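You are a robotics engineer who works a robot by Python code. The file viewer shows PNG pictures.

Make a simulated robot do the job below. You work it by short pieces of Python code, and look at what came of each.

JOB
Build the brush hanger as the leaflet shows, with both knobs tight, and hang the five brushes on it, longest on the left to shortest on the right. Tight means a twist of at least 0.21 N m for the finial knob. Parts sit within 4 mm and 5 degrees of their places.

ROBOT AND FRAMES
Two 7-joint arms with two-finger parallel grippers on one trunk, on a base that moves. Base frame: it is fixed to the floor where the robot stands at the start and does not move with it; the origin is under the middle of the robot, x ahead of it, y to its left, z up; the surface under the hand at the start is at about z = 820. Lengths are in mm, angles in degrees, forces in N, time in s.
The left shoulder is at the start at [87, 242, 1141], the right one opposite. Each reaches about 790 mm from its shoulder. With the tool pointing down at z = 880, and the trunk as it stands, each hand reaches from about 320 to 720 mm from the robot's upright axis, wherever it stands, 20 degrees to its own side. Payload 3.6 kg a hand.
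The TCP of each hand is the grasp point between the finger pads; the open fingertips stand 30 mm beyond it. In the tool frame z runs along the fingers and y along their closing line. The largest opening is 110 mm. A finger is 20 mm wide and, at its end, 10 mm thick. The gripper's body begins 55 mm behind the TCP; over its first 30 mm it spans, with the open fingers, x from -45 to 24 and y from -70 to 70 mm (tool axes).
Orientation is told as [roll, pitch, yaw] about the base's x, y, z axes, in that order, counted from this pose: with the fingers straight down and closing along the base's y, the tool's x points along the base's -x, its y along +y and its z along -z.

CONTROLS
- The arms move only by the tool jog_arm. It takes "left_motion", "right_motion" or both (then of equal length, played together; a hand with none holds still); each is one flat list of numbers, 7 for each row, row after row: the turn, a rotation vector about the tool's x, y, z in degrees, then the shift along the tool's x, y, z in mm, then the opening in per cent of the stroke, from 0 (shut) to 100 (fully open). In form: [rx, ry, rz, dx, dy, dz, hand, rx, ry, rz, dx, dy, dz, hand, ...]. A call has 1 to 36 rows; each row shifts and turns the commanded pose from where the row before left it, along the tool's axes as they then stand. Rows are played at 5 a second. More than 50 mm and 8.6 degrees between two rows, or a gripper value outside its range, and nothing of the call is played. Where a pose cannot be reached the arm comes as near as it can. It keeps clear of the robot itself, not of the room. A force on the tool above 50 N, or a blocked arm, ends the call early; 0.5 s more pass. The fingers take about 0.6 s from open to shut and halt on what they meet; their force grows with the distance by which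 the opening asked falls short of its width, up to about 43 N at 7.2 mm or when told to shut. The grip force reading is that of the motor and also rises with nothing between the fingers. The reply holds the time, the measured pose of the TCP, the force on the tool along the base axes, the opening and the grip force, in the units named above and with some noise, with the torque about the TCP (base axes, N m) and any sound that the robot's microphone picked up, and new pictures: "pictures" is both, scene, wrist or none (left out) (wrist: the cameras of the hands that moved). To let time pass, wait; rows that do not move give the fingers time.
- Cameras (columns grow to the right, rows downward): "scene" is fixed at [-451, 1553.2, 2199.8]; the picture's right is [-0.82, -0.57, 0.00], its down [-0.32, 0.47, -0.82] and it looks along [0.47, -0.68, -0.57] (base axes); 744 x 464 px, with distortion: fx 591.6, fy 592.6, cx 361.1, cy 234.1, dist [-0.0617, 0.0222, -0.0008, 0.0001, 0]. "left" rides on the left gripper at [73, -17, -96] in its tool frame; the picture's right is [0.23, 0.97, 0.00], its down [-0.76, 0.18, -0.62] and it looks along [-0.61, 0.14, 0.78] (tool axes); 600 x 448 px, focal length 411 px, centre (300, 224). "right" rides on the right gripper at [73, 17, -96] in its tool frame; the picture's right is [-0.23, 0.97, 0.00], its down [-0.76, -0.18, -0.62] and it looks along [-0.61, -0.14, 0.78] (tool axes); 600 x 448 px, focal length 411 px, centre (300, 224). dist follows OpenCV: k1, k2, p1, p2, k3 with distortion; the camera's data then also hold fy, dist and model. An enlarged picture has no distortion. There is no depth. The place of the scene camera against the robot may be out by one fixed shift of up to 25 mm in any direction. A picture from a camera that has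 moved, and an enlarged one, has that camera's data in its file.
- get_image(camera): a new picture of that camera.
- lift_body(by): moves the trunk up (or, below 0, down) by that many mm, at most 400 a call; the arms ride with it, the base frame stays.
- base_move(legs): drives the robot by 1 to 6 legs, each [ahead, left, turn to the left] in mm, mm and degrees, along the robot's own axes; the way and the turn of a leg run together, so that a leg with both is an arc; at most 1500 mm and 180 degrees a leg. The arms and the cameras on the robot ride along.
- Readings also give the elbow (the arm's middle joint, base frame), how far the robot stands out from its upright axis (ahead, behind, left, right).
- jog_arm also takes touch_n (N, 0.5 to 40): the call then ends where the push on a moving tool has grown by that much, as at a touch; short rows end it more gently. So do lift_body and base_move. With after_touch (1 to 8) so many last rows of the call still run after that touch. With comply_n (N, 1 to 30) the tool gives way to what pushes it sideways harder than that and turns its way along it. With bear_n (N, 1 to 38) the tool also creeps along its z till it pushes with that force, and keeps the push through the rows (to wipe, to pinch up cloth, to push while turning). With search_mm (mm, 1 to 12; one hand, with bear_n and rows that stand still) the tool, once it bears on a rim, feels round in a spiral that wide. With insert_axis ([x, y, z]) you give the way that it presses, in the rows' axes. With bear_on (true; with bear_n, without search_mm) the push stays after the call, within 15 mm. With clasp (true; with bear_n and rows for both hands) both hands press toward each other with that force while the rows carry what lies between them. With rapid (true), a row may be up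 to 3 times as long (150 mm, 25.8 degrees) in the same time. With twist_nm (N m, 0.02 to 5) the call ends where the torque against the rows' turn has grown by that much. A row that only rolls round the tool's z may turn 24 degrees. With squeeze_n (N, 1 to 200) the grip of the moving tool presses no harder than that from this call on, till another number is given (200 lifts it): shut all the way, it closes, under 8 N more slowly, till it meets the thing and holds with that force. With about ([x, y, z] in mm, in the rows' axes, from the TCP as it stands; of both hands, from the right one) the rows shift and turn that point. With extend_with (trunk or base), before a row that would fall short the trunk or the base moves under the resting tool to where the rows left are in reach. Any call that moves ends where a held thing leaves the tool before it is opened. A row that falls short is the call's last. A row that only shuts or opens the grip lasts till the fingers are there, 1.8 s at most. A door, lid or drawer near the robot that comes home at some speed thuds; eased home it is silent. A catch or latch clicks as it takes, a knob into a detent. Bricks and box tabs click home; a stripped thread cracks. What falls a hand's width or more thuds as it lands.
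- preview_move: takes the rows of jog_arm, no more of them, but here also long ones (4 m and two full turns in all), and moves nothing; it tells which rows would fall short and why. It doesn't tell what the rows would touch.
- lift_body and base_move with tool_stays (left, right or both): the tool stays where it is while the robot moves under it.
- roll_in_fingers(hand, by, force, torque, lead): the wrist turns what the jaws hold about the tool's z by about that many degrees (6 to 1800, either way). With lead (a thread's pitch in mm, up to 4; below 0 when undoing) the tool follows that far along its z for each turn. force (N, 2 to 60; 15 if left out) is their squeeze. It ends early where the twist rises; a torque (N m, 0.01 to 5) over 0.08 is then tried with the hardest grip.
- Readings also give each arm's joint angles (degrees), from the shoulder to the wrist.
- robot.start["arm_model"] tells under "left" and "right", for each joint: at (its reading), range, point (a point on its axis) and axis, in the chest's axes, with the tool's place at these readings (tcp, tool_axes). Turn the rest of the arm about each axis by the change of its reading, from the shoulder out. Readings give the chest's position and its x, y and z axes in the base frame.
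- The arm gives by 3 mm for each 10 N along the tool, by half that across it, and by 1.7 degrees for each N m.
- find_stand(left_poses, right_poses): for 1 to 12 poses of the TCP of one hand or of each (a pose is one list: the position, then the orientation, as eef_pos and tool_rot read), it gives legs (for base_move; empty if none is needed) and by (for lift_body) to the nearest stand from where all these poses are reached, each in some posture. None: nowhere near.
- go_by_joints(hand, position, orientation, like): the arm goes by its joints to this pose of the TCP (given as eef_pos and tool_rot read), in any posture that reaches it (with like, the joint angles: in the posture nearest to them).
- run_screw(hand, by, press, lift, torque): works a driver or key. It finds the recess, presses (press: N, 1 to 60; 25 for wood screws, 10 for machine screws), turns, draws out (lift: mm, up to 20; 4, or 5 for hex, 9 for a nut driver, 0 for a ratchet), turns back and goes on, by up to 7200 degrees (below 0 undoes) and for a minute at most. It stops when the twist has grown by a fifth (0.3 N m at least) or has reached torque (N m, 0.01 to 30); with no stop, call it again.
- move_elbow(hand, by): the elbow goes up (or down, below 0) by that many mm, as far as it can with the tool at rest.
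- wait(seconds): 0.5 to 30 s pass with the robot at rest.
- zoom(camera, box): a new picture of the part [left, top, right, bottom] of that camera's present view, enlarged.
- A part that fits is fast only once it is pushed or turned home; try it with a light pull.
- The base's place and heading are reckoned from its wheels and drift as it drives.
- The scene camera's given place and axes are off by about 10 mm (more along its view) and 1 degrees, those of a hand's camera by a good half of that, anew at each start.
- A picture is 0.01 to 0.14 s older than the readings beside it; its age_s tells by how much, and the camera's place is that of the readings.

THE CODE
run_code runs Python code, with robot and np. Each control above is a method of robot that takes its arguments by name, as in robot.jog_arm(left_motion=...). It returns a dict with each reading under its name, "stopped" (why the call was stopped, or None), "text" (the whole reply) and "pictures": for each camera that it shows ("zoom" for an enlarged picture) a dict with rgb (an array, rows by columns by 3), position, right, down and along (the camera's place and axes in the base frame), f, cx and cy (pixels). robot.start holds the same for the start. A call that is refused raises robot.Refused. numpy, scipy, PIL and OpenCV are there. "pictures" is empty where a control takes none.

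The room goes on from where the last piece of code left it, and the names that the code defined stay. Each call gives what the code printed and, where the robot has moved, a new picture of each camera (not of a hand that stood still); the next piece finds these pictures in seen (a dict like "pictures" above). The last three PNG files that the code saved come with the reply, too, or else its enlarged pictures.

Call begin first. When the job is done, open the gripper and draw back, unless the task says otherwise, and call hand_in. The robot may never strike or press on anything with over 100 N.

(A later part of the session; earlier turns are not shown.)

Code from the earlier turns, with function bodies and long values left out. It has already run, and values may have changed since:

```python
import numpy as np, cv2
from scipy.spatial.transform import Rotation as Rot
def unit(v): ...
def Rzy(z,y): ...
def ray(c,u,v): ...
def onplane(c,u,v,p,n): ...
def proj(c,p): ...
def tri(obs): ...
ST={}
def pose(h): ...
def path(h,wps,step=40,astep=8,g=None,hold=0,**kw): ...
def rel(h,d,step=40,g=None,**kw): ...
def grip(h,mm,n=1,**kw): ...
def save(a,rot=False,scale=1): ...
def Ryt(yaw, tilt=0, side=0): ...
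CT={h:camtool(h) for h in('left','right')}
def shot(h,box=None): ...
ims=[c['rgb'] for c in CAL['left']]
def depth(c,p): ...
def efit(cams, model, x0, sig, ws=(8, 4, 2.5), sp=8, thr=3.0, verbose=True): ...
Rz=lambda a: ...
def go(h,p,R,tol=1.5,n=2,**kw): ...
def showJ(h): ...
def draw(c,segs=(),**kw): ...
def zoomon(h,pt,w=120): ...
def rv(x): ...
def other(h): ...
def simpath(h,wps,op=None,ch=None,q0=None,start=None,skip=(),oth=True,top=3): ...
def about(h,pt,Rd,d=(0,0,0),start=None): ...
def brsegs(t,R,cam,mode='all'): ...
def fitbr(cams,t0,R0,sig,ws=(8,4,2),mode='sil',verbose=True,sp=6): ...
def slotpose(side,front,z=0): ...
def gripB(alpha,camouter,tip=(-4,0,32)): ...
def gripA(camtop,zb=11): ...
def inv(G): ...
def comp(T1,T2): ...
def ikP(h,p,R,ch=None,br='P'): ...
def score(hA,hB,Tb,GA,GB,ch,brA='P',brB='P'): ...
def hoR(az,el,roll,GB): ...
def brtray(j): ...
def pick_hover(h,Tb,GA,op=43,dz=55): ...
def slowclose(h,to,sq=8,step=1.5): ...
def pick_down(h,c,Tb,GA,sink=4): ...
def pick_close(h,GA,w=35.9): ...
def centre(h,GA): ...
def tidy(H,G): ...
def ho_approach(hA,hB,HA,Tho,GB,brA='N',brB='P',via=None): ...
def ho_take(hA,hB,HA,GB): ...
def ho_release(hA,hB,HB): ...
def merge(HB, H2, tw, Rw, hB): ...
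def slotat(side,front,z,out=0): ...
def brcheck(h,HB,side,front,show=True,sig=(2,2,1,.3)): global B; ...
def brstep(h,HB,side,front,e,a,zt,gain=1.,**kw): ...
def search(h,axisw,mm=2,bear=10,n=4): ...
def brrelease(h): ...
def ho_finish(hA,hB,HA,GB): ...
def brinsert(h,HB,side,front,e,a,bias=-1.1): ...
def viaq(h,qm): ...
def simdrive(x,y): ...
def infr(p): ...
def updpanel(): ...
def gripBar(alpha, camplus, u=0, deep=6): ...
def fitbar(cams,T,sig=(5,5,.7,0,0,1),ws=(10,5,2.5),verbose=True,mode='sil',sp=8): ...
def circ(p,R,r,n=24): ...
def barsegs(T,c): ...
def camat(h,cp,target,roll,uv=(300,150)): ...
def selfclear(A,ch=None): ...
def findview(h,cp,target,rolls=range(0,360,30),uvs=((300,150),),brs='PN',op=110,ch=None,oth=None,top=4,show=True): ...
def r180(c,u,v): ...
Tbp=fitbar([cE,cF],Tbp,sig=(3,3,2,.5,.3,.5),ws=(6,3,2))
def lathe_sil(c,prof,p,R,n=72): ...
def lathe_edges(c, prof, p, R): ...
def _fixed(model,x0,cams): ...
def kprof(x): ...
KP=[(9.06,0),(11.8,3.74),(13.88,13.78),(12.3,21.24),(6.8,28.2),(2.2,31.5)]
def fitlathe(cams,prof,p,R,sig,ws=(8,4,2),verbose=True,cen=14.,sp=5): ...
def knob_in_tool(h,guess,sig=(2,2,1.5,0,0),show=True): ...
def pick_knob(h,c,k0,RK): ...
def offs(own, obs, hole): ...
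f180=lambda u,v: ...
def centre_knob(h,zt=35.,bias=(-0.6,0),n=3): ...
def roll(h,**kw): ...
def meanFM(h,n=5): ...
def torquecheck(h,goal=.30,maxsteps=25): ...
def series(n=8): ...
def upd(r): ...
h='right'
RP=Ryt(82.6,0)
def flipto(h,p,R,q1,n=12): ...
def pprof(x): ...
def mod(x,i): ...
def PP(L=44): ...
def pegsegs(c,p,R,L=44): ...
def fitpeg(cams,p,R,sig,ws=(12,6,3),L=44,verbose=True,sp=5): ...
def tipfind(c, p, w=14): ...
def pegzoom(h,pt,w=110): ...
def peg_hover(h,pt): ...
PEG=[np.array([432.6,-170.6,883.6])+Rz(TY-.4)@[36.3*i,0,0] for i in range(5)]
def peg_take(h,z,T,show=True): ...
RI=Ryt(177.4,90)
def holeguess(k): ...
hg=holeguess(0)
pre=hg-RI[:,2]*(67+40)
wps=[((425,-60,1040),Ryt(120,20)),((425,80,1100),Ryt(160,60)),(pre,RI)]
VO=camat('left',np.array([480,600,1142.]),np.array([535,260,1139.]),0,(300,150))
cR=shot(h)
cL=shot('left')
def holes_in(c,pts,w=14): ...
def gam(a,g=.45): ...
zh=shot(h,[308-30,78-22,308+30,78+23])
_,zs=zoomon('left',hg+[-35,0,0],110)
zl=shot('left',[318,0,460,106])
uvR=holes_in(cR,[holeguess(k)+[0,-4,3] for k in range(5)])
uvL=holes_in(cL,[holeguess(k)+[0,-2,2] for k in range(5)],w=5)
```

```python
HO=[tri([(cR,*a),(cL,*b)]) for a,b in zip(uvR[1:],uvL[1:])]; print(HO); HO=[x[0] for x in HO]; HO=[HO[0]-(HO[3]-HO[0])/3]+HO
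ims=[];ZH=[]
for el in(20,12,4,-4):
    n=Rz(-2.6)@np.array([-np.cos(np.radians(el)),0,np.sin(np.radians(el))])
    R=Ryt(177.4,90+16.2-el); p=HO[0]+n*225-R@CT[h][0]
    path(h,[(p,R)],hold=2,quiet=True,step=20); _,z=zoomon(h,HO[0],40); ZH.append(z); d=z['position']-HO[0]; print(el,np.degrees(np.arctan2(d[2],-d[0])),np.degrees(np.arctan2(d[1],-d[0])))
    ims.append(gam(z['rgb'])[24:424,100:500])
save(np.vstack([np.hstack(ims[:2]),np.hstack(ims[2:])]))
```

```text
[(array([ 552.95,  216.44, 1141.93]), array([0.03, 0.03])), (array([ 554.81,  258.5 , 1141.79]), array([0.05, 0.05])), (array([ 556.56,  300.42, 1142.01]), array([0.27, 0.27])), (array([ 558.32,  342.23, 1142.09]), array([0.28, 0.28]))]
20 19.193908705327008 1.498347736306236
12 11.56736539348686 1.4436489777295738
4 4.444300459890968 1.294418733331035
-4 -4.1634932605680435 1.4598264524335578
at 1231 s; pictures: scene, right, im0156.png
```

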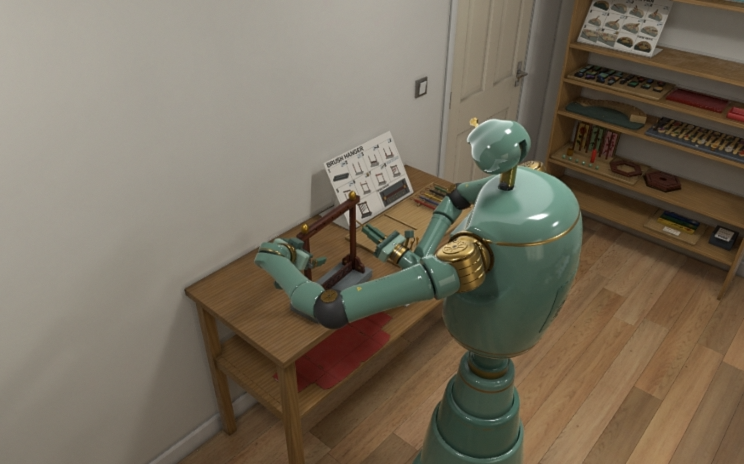

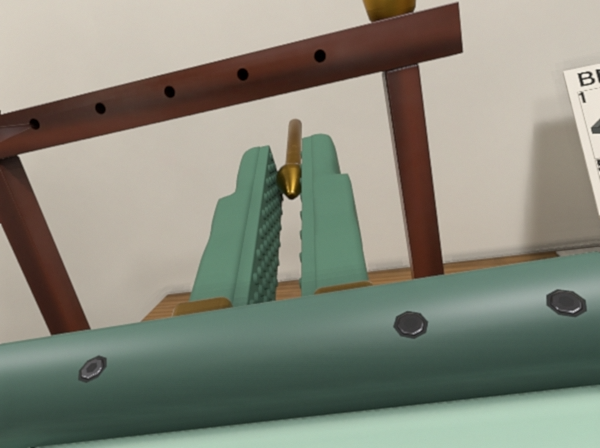

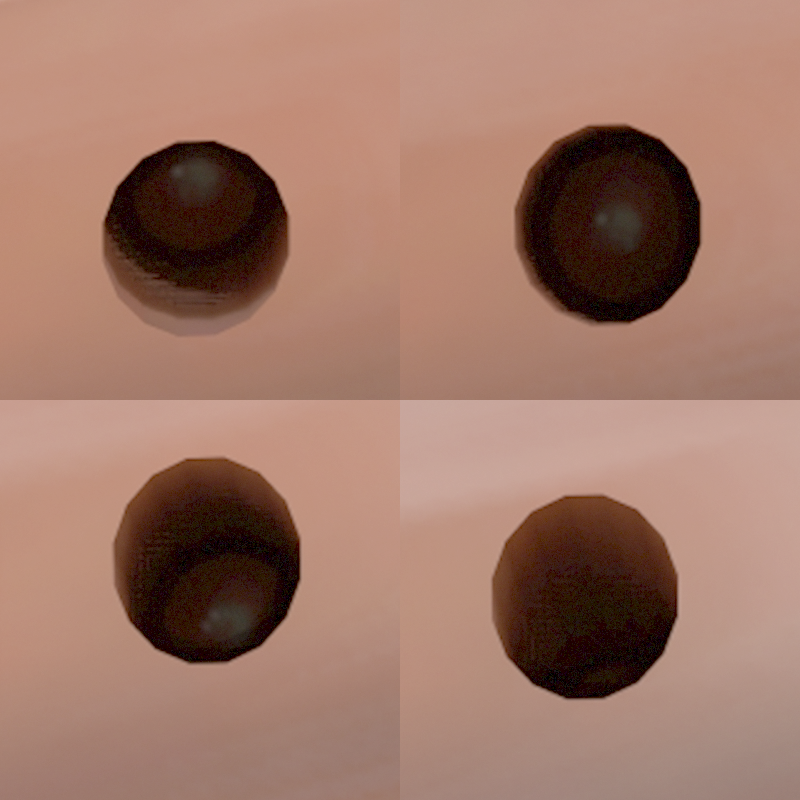

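```python
AX=Rz(-2.5)@np.array([np.cos(np.radians(12)),0,-np.sin(np.radians(12))]); PL_=57.
def shaftsegs(c,p,R,L,own):
    # p: end of the shaft; R[:,2] points from the end to the head
    prof=[(2.3,0),(2.85,.7),(2.85,L)]; S_=lathe_edges(c,prof,p,R); S_[20:]=[None]*(len(S_)-20); return S_
def darkblob(z,p,rad=3.4,big=2.4):
    u,v=proj(z,p); s=rad*z['f']/depth(z,p); w=int(s*big)+4; a=cv2.GaussianBlur(z['rgb'].astype(np.float32).sum(2),(0,0),1.2)
    u0,v0=max(0,int(u-w)),max(0,int(v-w)); sub=a[v0:int(v+w),u0:int(u+w)]
    j,i=np.unravel_index(np.argmin(cv2.GaussianBlur(sub,(0,0),s*.25)),sub.shape)
    ring=np.percentile(sub,30); m=(sub<(sub[j,i]*.4+ring*.6)).astype(np.uint8); n,l,st,ce=cv2.connectedComponentsWithStats(m); k=l[j,i]
    return np.array([u0,v0])+ce[k],st[k,2:4]
def holesegs(p,r=3.35):
    Rb=Rz(-2.5); P=[p+Rb@[0,r*np.cos(a),r*1.02*np.sin(a)] for a in np.linspace(0,2*np.pi,13)]; return [(P[i],P[i+1]) for i in range(12)]
def look_peg(h,tip,ax,hole,fit_hole=True,show=True,ws=(24,12,6,3),sig=(2,2,2,2,2)):
    mid=(tip+hole)/2-ax*8
    zr=zoomon(h,mid,110)[1]; zs=zoomon(other(h),mid,100)[1]; zs['nomask']=True; cams=[zr,zs]
    R0_=Rzy(-ax,[0,1,0])
    def ps(x): return tip+R0_@x[:3],R0_@rv([x[3],x[4],0])
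    # the side camera may be out by a shift (x[5:7])
    m=lambda x,i: shaftsegs(cams[i],*ps(x),26 if i==0 else 32,i==0)
    x=efit(cams,_fixed(m,np.zeros(5),cams),np.zeros(5),sig,ws,verbose=False,sp=5); tp,Rp=ps(x); q=(efit.n,round(efit.med,2))
    if fit_hole:
        a,sa=darkblob(zr,hole); b,sb=darkblob(zs,hole,big=2.0); hp,e=tri([(zr,*a),(zs,*b)])
    else: hp,e=hole,0
    d=hp-tp; al=d@AX; lat=d-al*AX; a1=-Rp[:,2]
    print('gap %.1f'%al,'lateral',lat,'tilt err',np.degrees(np.cross(a1,AX)),q,'hole',hp,e)
    if show: save(np.hstack([draw(zr,m(x,0)+holesegs(hp),scale=1),draw(zs,m(x,1)+holesegs(hp),scale=1)[::-1,::-1]]))
    return tp,a1,hp
def pegnow(h,Hp):
    p,R=pose(h); return p+R@Hp[0],R@Hp[1]
Hp=(np.array([-1.8,0,66.5]),unit([-.035,0,1]))
R=Ryt(177.5,80); p=HO[0]-AX*17-R@Hp[0]
path(h,[(p-AX*20,R),(p,R)],step=15,hold=2,quiet=True)
tp,a1,hp=look_peg(h,*pegnow(h,Hp),HO[0])
```

```text
gap 16.7 lateral [0.09 2.01 0.02] tilt err [0.2  0.93 0.76] (137, np.float64(0.23)) hole [ 550.37  174.69 1141.74] [0.7 0.7]
at 1233 s; pictures: scene, right, im0157.png
```

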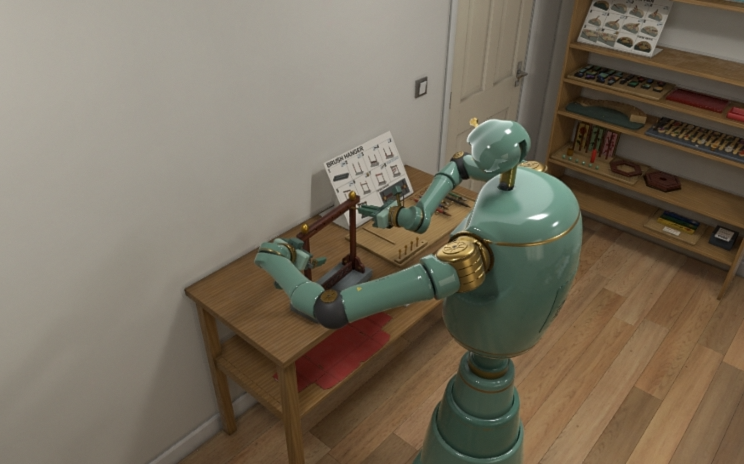

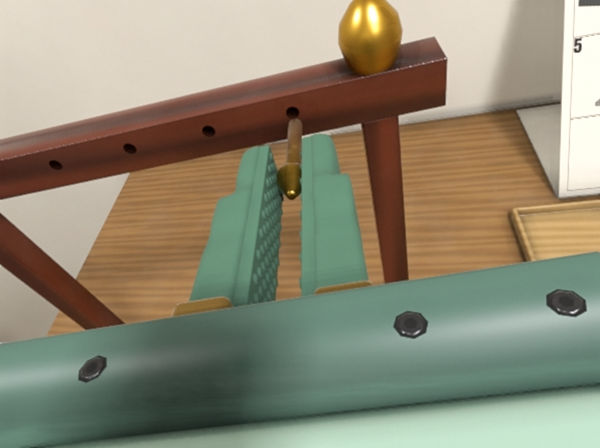

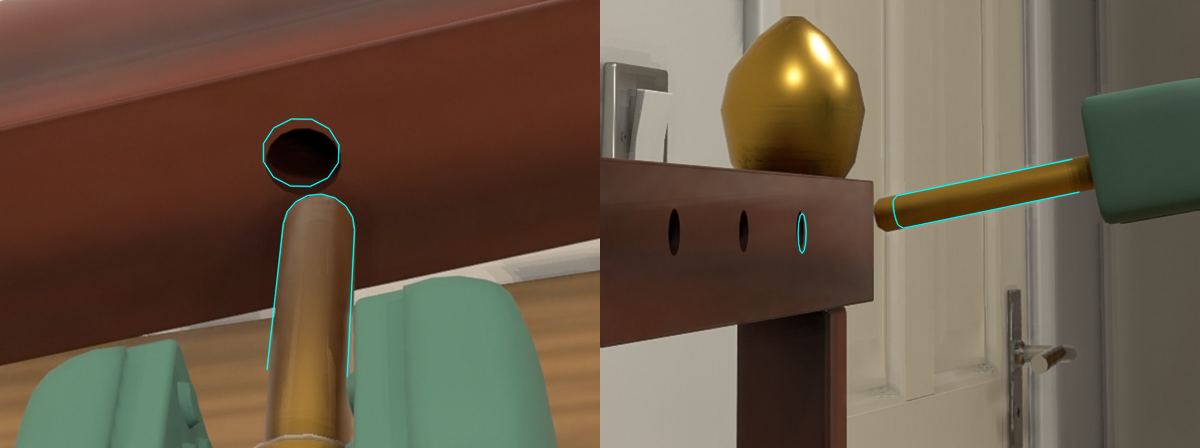

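```python
def brass(z):
    a=cv2.GaussianBlur(z['rgb'].astype(np.float32),(0,0),.8)+1
    return (a[...,1]>a[...,2]*2.0)&(a[...,1]>a[...,0]*.52)&(a[...,0]>a[...,1]*1.1)
def look_peg(h,tip,ax,hole,fit_hole=True,show=True,ws=(24,12,6,3),sig=(2,2,0,2,2),fit_tip=True):
    mid=(tip+hole)/2-ax*8
    zr=zoomon(h,mid,110)[1]; zs=zoomon(other(h),mid,100)[1]; zs['nomask']=True; cams=[zr,zs]
    R0_=Rzy(-ax,[0,1,0])
    def ps(x): return tip+R0_@x[:3],R0_@rv([x[3],x[4],0])
    lo=2+max(0,-(hole-tip)@ax)
    def m(x,i):
        p,R=ps(x); return lathe_edges(cams[i],[(2.85,lo),(2.85,26 if i==0 else 31)],p,R)[:2]
    x=efit(cams,m,np.zeros(5),sig,ws,verbose=False,sp=5); tp,Rp=ps(x); q=(efit.n,round(float(efit.med),2)); a1=-Rp[:,2]
    if fit_tip:
        s=np.arange(-12,9,.1); M=brass(zs); up=Rp[:,0]; cov=0
        for o in(-1.2,0,1.2):
            uv=np.round(proj(zs,tp+s[:,None]*a1+o*up)).astype(int); cov=cov+M[np.clip(uv[:,1],0,447),np.clip(uv[:,0],0,599)]/3
        k=np.argmax(np.cumsum(cov-.5)); tp=tp+a1*(s[k]-.4)
    hp=hole
    if fit_hole:
        b,sb=darkblob(zs,hole,big=2.0); a,sa=darkblob(zr,hole); hp=onplane(zs,*b,hole,[0,1,0])
        for it in range(2):
            g=onplane(zr,*a,hp,[1,0,0]); y=efit([zr],lambda x,i:holesegs(g+[0,x[0],x[1]]),[0,-.7],[1,1],(10,5),verbose=False,sp=4); g2=g+[0,*y]
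            o,dd=ray(zr,*proj(zr,g2)); yy=(o+dd*(hp[0]-o[0])/dd[0])[1]; hp=onplane(zs,*b,[0,yy,0],[0,1,0])
    d=hp-tp; al=d@AX; lat=d-al*AX
    print('gap %.1f'%al,'lateral',lat,'tilt err',np.degrees(np.cross(a1,AX)),q,'hole',hp)
    if show: save(np.hstack([draw(zr,m(x,0)+holesegs(hp),pts=[tp],scale=1),draw(zs,m(x,1)+holesegs(hp),pts=[tp],scale=1)[::-1,::-1]]))
    return tp,a1,hp
tp,a1,hp=look_peg(h,tp,a1,hp)
```

```text
gap 13.7 lateral [0.24 2.3  0.64] tilt err [0.29 0.92 1.17] (112, 0.2) hole [ 550.74  174.75 1142.37]
at 1233 s; pictures: im0158.png
```

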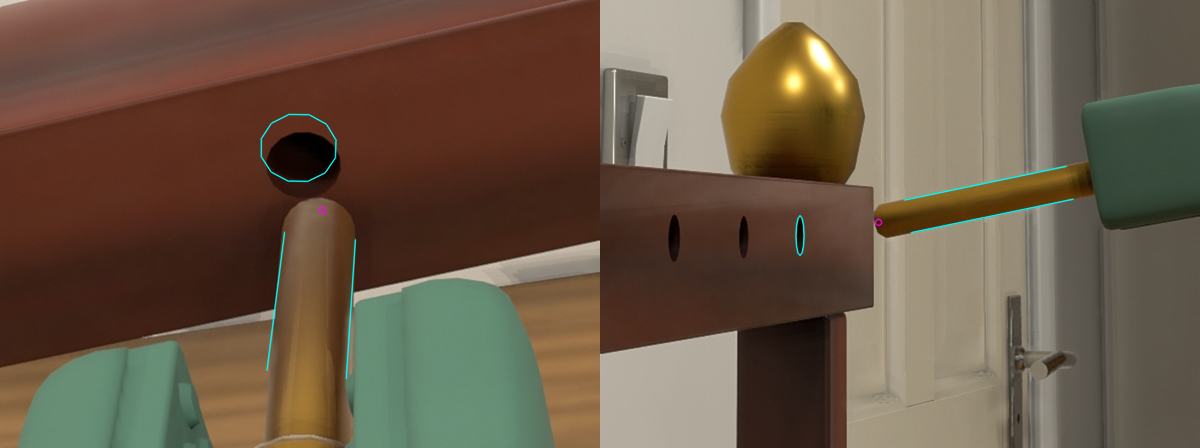

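```python
def peg_step(h,tp,a1,hp,gap,rot=True,**kw):
    e=np.cross(a1,AX); Rd=Rot.from_rotvec(e).as_matrix() if rot and np.degrees(np.linalg.norm(e))>.5 else np.eye(3)
    p0,R0_=pose(h); Hp=(R0_.T@(tp-p0),R0_.T@a1)
    p1,R1=about(h,tp,Rd,hp-AX*gap-tp); path(h,[(p1,R1)],step=2.5,astep=1,hold=2,quiet=True,touch_n=2,**kw); return Hp
Hp=peg_step(h,tp,a1,hp,12); tp,a1,hp=look_peg(h,*pegnow(h,Hp),hp,show=False)
Hp=peg_step(h,tp,a1,hp,4,rot=False); tp,a1,_=look_peg(h,*pegnow(h,Hp),hp,fit_hole=False)
```

```text
gap 12.1 lateral [-0.18 -0.95 -0.63] tilt err [-0.21 -0.01 -0.97] (103, 0.19) hole [ 550.88  174.14 1142.23]
gap 6.8 lateral [-0.03  0.81 -0.31] tilt err [-0.22 -0.24 -1.01] (94, 0.17) hole [ 550.88  174.14 1142.23]
at 1236 s; pictures: scene, right, im0159.png
```

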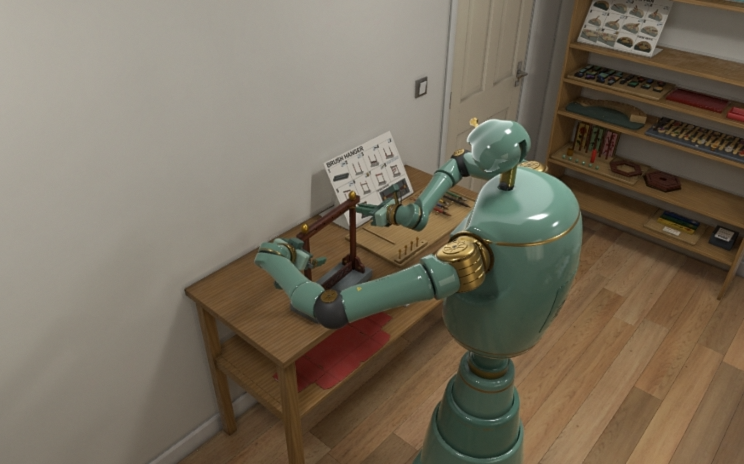

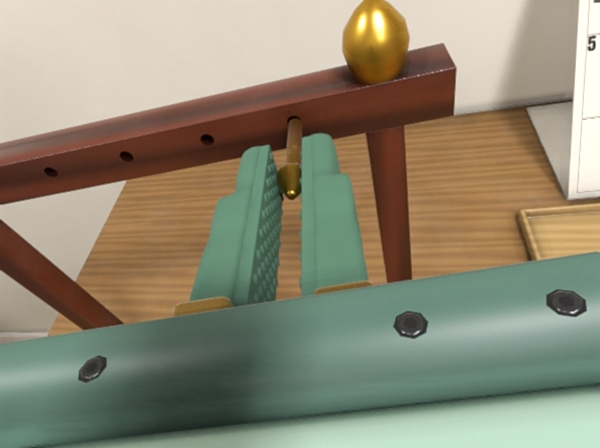

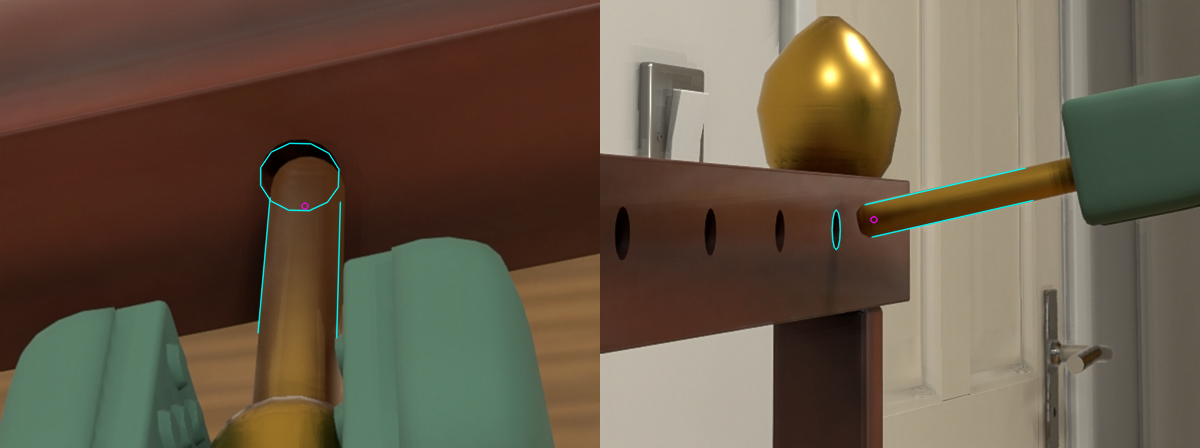

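```python
p0,R0_=pose(h); r=path(h,[(p0+[0,.7,-.2]+AX*2,None),(p0+[0,.7,-.2]+AX*24,None)],step=1.3,touch_n=2.5,hold=1); print('went',(pose(h)[0]-p0)@AX)
zs=zoomon('left',hp-AX*12,100)[1]; zr=zoomon(h,hp,110)[1]
save(np.hstack([draw(zr,holesegs(hp),scale=1),draw(zs,holesegs(hp),scale=1)[::-1,::-1]]))
```

```text
R t=1240 p=[ 502.5  175.9 1153.8] rot=[ -0.7  79.2 178. ] F=[0.  0.2 0.8] M=[-0.05 -0.03  0.03] op=10.3 gf=23.8 
went 23.970558017783215
at 1240 s; pictures: scene, right, im0160.png
```

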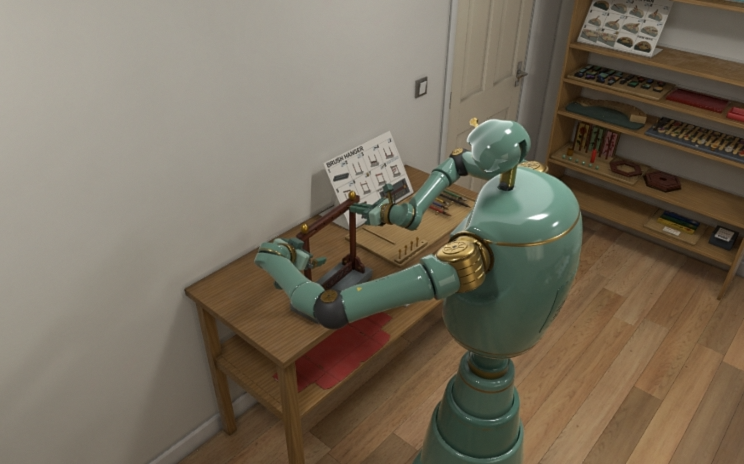

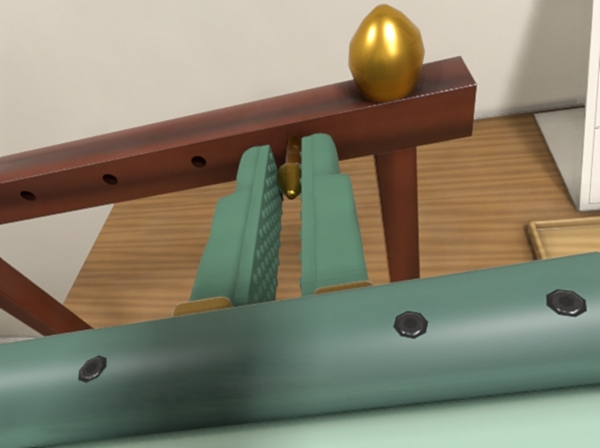

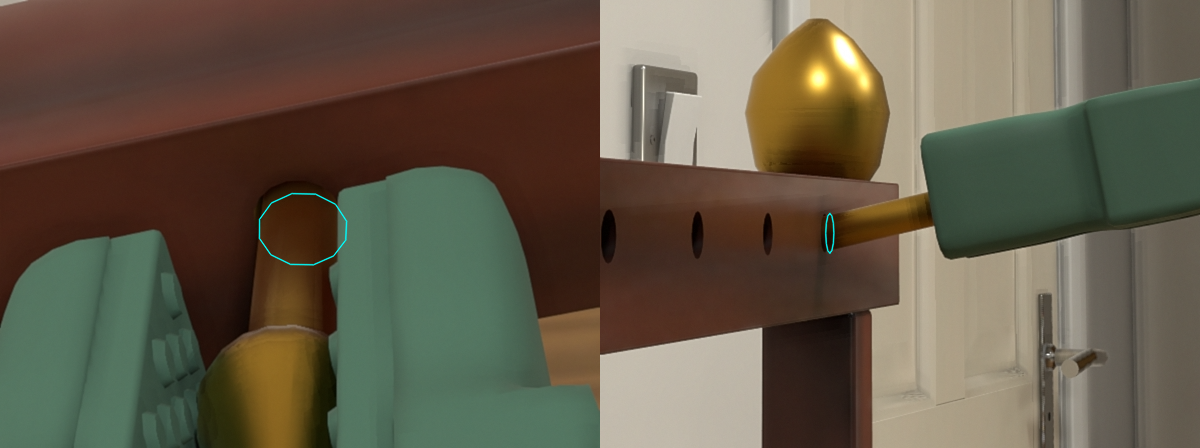

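```python
def knobx(z,p):
    T=fitlathe([z],KP,p,np.eye(3),(3,0,1,0,0),ws=(20,10,4),verbose=False); return T[0]
kR=np.array([559,132,1151.3]); zk=zoomon('left',kR+[-15,0,0],100)[1]; zk['nomask']=True; k_a=knobx(zk,kR)
p0,R0_=pose(h); r=path(h,[(p0+AX*3.5,None)],step=.7,touch_n=2.5,hold=3); print('went',(pose(h)[0]-p0)@AX)
zk2=zoomon('left',kR+[-15,0,0],100)[1]; zk2['nomask']=True; k_b=knobx(zk2,k_a); print(k_a,k_b,ST['right_mean force'])
save(np.hstack([draw(z,lathe_edges(z,KP,k_a,np.eye(3))+holesegs(hp),scale=1)[::-1,::-1] for z in(zk,zk2)]))
```

```text
R t=1242 p=[ 504.4  175.7 1153.7] rot=[ -0.6  79.4 178.1] F=[-0.4  0.   0.9] M=[ 0.02 -0.03 -0.01] op=10.3 gf=23.5 
went 1.8860359887206843
[ 560.44  132.   1150.87] [ 564.37  132.   1150.88] [-1.34, -0.11, 1.01]
at 1242 s; pictures: scene, right, im0161.png
```

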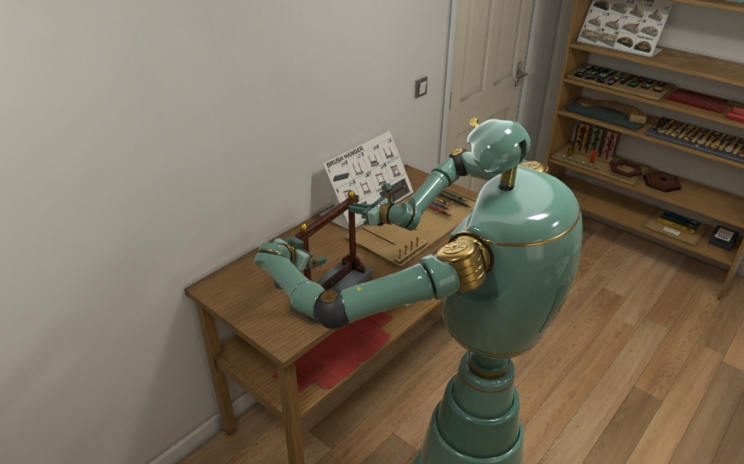

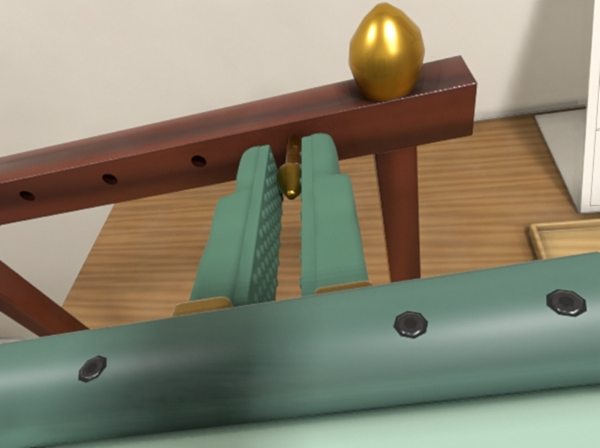

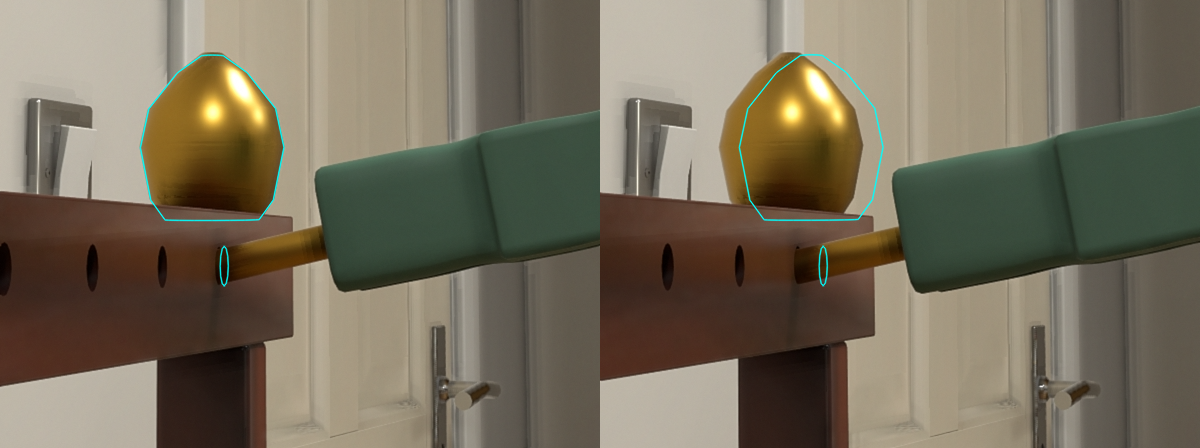

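```python
grip(h,26,n=2,quiet=True); rel(h,-AX*45,step=10,hold=2,touch_n=3)
zk3=zoomon('left',kR+[-25,0,0],110)[1]; zk3['nomask']=True; k_c=knobx(zk3,k_b); print(k_c)
zr=zoomon(h,hp-AX*20,130)[1]
save(np.hstack([zr['rgb'],draw(zk3,lathe_edges(zk3,KP,k_a,np.eye(3))+holesegs(hp),scale=1)[::-1,::-1]]))
```

```text
R t=1245 p=[ 462.   178.8 1162. ] rot=[ -2.8  79.1 176. ] F=[-0.4  0.7  0.4] M=[-0.02  0.04 -0.04] op=26.4 gf=0.1 
[ 562.49  132.   1153.15]
at 1245 s; pictures: scene, right, im0162.png
```

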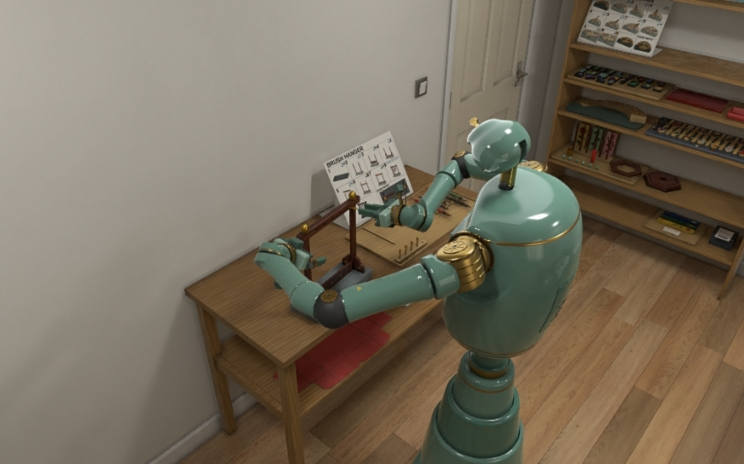

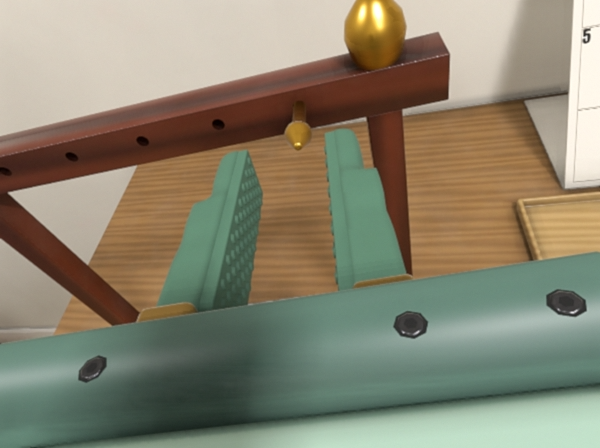

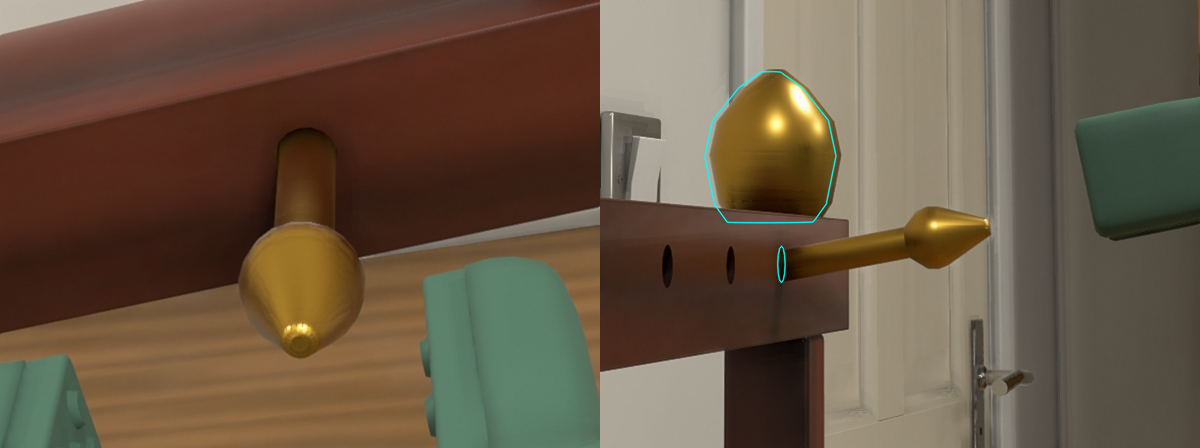

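```python
def fetch_peg(i,show=True):
    p,R=pose(h); wps=[(p-AX*25,R),((425,80,1110),Ryt(160,60)),((425,-40,1030),Ryt(120,20)),(PEG[i]+[0,0,90],RP)]
    simpath(h,wps); path(h,wps,quiet=True)
    z,T=peg_hover(h,PEG[i]); im=draw(z,pegsegs(z,*T),scale=1)
    assert efit.n>50 and efit.med<1.3 and np.linalg.norm(T[0]-PEG[i])<5,'peg fit'
    H=peg_take(h,z,T,show=False); print('in hand',H[0],H[1][:,2]); return H
def bring_peg(k,H):
    global Hp
    Hp=(np.array([-1.8,H[0][1]-H[1][1,2]*58,68.5]),unit([-.035,-H[1][1,2],1]))
    R=Ryt(177.5,80); p=HO[k]-AX*15-R@Hp[0]
    wps=[((425,-40,1040),Ryt(120,20)),((425,100,1120),Ryt(160,60)),(p-AX*45,R)]
    simpath(h,wps); path(h,wps,quiet=True); go(h,p,R,step=12,touch_n=2.5)
    return look_peg(h,*pegnow(h,Hp),HO[k],ws=(36,18,8,3),sig=(3,3,0,3,3))
H=fetch_peg(1); tp,a1,hp=bring_peg(1,H)
```

```text
sim right err 0.000 margin 16 q [  42.   -2.   40.   75.   21. -131.  -74.] [(62, 'fing', 'pegs'), (78, 'fing', 'knobR'), (81, 'fing', 'bar')]
R t=1251 p=[ 439.7 -134.6  926.1] rot=[ 0.   0.  82.3] F=[-0.8  0.5 -0.7] M=[ 0.03  0.02 -0.02] op=26.4 gf=0.0 
fit [ 0.98 -1.04  0.2   0.    0.  ] n [92] med 0.95 sd [0.05 0.11 0.23]
peg in tool [0.13 1.55 9.  ] 121 0.68
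peg in tool [-0.04 -0.52  9.33] 116 0.44
peg in tool [-0.72 -0.51  9.22] 118 0.54
R t=1258 p=[ 436.6 -135.9  893. ] rot=[ 0.2  0.1 82.8] F=[-1.7 -0.4  1.4] M=[0.03 0.02 0.  ] op=10.3 gf=22.0 
R t=1261 p=[ 435.5 -134.1  986. ] rot=[ 0.1  0.1 82.8] F=[ 0.4 -0.2 -0.5] M=[0.   0.01 0.03] op=10.3 gf=22.1 
fit [-0.36 -0.18  0.41  0.24 -0.44] n [80] med 1.64 sd [0.32 0.1  0.61 0.22 0.78]
in hand [-0.45  0.23  9.09] [-0.01  0.   -1.  ]
sim right err 0.000 margin 19 q [  44.   21.  -72.  121.    6. -112.  -71.] [(83, 'fing', 'pegs'), (87, 'fing', 'bar'), (87, 'fing', 'knobR')]
R t=1269 p=[ 470.9  220.8 1158.4] rot=[  0.2  80.5 178.1] F=[-0.5 -0.1 -0.2] M=[-0.01  0.   -0.01] op=10.3 gf=22.1 
gap 9.3 lateral [-0.02 -1.17  0.16] tilt err [-0.11  2.11 -0.94] (119, 0.33) hole [ 552.47  217.09 1142.31]
at 1269 s; pictures: scene, right, im0163.png
```

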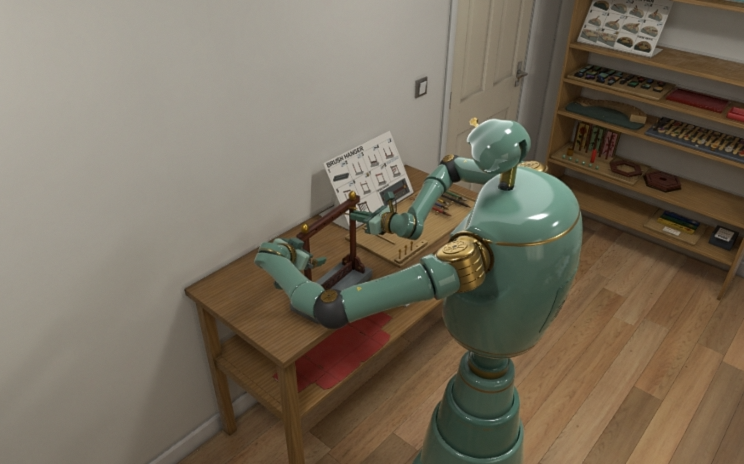

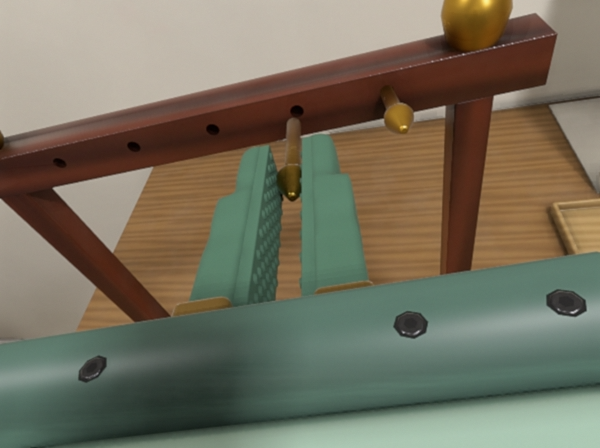

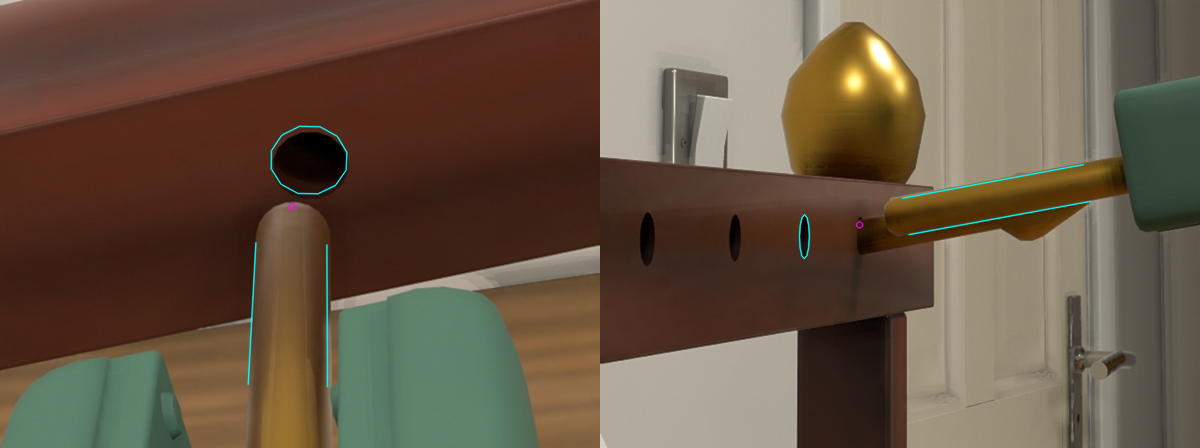

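```python
VO=camat('left',np.array([470,610,1235.]),np.array([535,280,1142.]),0,(300,150)); simpath('left',[VO],op=110); path('left',[VO],hold=2,quiet=True)
tp,a1,hp=look_peg(h,*pegnow(h,Hp),hp,ws=(24,12,6,3),show=False)
Hp=peg_step(h,tp,a1,hp,12); tp,a1,hp=look_peg(h,*pegnow(h,Hp),hp)
```

```text
sim left err 0.000 margin 61 q [ 86.  51. -79.  83. -81.  78.  90.] [(59, 'fing', 'bar'), (62, 'fing', 'knobL'), (69, 'fing', 'postL')]
gap 13.8 lateral [-0.03 -1.    0.08] tilt err [-0.09  2.09 -0.85] (118, 0.26) hole [ 552.48  217.07 1142.32]
gap 11.7 lateral [0.05 0.64 0.12] tilt err [-0.    0.13 -0.03] (117, 0.64) hole [ 552.86  216.5  1141.99]
at 1271 s; pictures: scene, right, left, im0164.png
```

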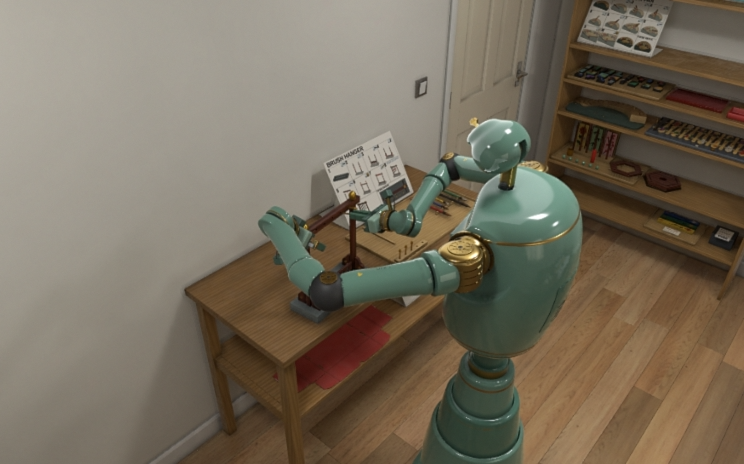

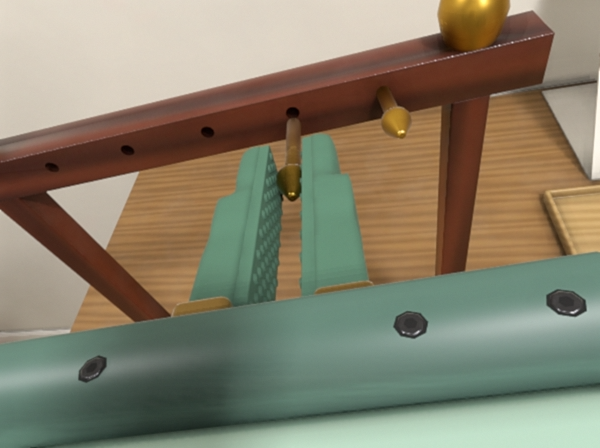

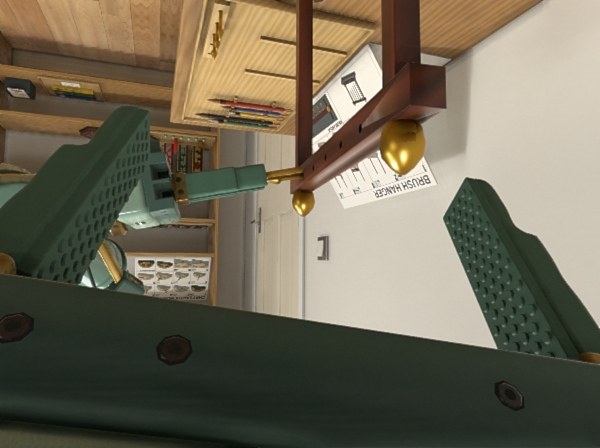

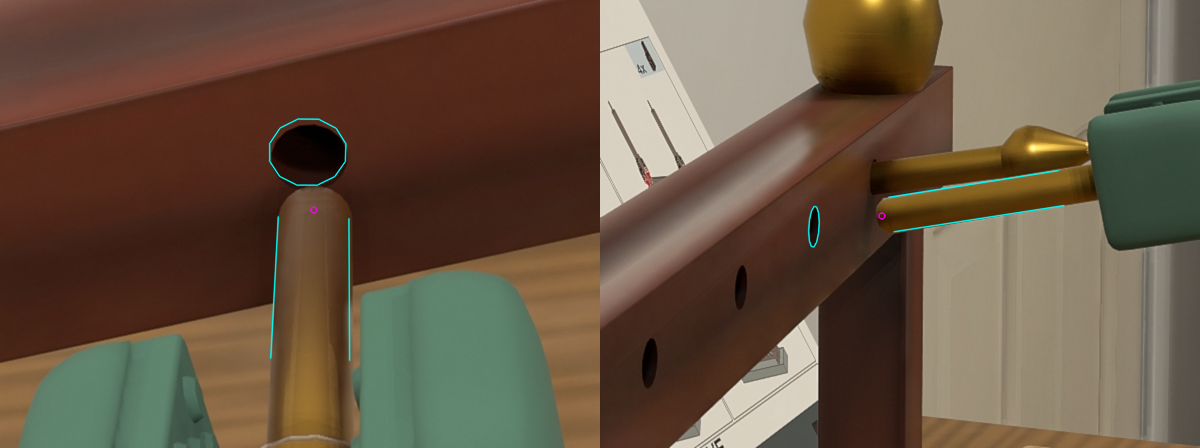

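```python
def peg_push(h,tp,a1,hp,depth=20.):
    d=hp-tp; gap=d@AX; lat=d-gap*AX; p0,R0_=pose(h)
    r=path(h,[(p0+lat+AX*(gap-5),None),(p0+lat+AX*(gap+depth),None)],step=1.4,touch_n=2.5,hold=2); went=(pose(h)[0]-p0)@AX-gap; print('past the mouth',went,ST[h+'_mean force'])
    zs=zoomon('left',hp-AX*12,100)[1]; zr=zoomon(h,hp,110)[1]
    save(np.hstack([draw(zr,holesegs(hp),scale=1),draw(zs,holesegs(hp),scale=1)[::-1,::-1]])); return went
def peg_leave(h):
    grip(h,24,n=2,quiet=True); rel(h,-AX*45,step=10,hold=1,touch_n=3,quiet=True)
went=peg_push(h,tp,a1,hp)
```

```text
R t=1276 p=[ 504.   219.6 1154.9] rot=[  0.3  77.9 177.3] F=[-0.6 -0.7 -1.2] M=[0.02 0.04 0.  ] op=10.3 gf=21.9 
past the mouth 18.346314421251613 [-0.21, 0.33, -0.74]
at 1276 s; pictures: scene, right, im0165.png
```

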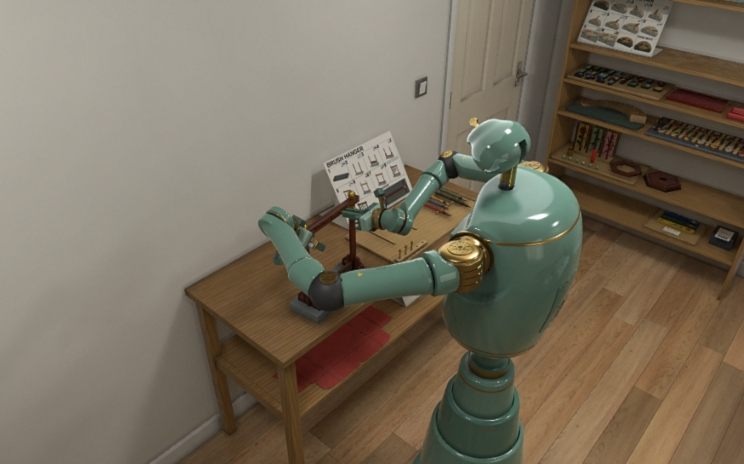

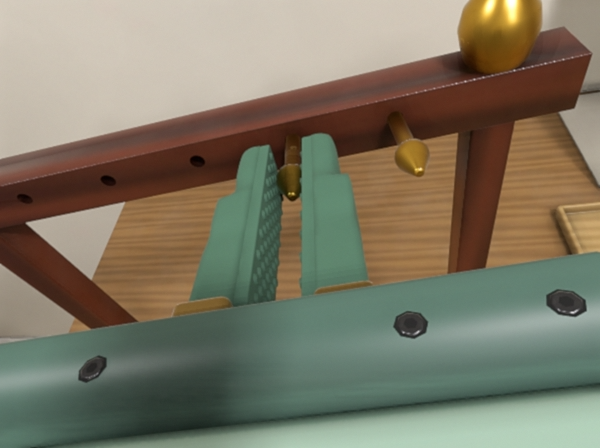

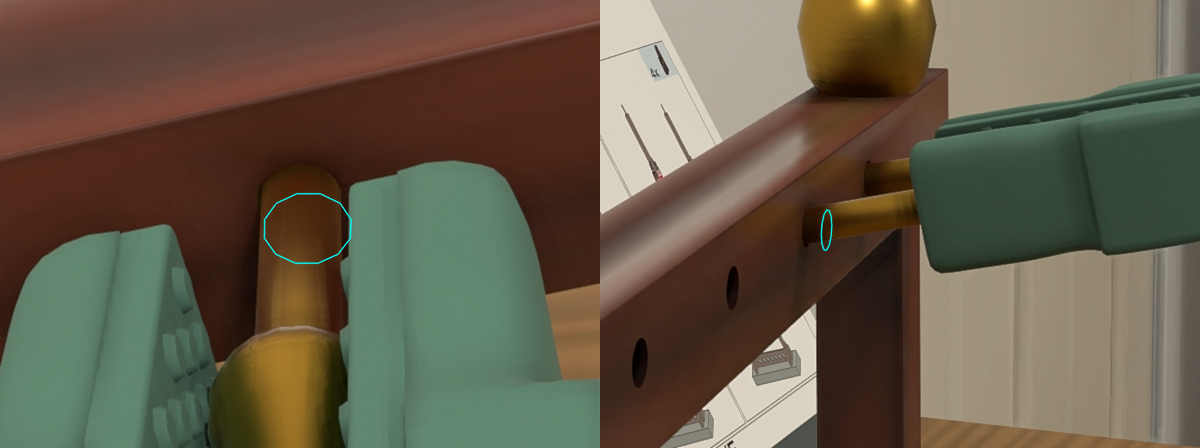

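```python
def do_peg(k):
    global Hp
    H=fetch_peg(k); tp,a1,hp=bring_peg(k,H)
    assert np.linalg.norm(hp-HO[k])<4 and 9<(hp-tp)@AX<21,'hole/peg fit'
    for it in range(3):
        Hp=peg_step(h,tp,a1,hp,12.5); tp,a1,hp=look_peg(h,*pegnow(h,Hp),hp,show=False)
        d=hp-tp; lat=d-(d@AX)*AX
        if np.linalg.norm(lat)<1.2 and np.degrees(np.linalg.norm(np.cross(a1,AX)))<1.6: break
    assert np.linalg.norm(lat)<2 and 9<d@AX<16
    return peg_push(h,tp,a1,hp,depth=20.5)
peg_leave(h); went=do_peg(2)
```

```text
sim right err 0.000 margin 15 q [  40.   -5.   36.   77.   24. -133.  -67.] [(62, 'fing', 'pegs'), (83, 'fing', 'bar'), (83, 'fing', 'knobR')]
R t=1286 p=[442.9 -98.2 924.9] rot=[ 0.1 -0.1 82.6] F=[-0.1  0.1  0.7] M=[ 0.03 -0.01  0.02] op=26.7 gf=0.0 
fit [ 1.31 -0.54  0.29  0.    0.  ] n [97] med 0.80 sd [0.05 0.11 0.24]
peg in tool [0.24 0.32 8.35] 123 0.77
R t=1290 p=[ 443.3 -100.8  892.4] rot=[-0.3 -0.3 82.6] F=[0.3 0.1 1.4] M=[-0.01 -0.03 -0.01] op=10.2 gf=22.2 
R t=1292 p=[441.1 -98.3 982.3] rot=[-0.3  0.2 82.6] F=[-0.5 -0.1  0.1] M=[0.01 0.01 0.  ] op=10.2 gf=22.3 
fit [-0.01 -0.18  0.65 -1.9  -4.31] n [77] med 0.53 sd [0.38 0.11 0.73 0.32 1.11]
in hand [-0.87 -0.2   8.89] [-0.08 -0.03 -1.  ]
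sim right err 0.000 margin 19 q [  41.   11.  -70.  114.    0. -111.  -77.] [(80, 'fing', 'pegs'), (87, 'fing', 'bar'), (88, 'fing', 'knobR')]
R t=1299 p=[ 472.6  262.7 1158.8] rot=[ -0.1  79.9 177.3] F=[-0.5  0.3 -0.2] M=[-0.02  0.02  0.  ] op=10.2 gf=22.5 
gap 14.8 lateral [-0.16  1.05 -0.95] tilt err [0.32 2.29 1.03] (123, 0.71) hole [ 554.51  258.46 1141.9 ]
gap 11.3 lateral [-0.16 -0.67 -0.6 ] tilt err [0.04 0.02 0.17] (115, 0.57) hole [ 554.5   258.64 1141.99]
R t=1306 p=[ 506.5  261.  1153.3] rot=[ -1.1  77.6 177.3] F=[ 0.1 -0.4 -0.3] M=[0.01 0.05 0.  ] op=10.2 gf=21.7 
past the mouth 19.090875371363694 [0.13, -0.39, -0.74]
at 1305 s; pictures: scene, right, im0166.png, im0167.png
```

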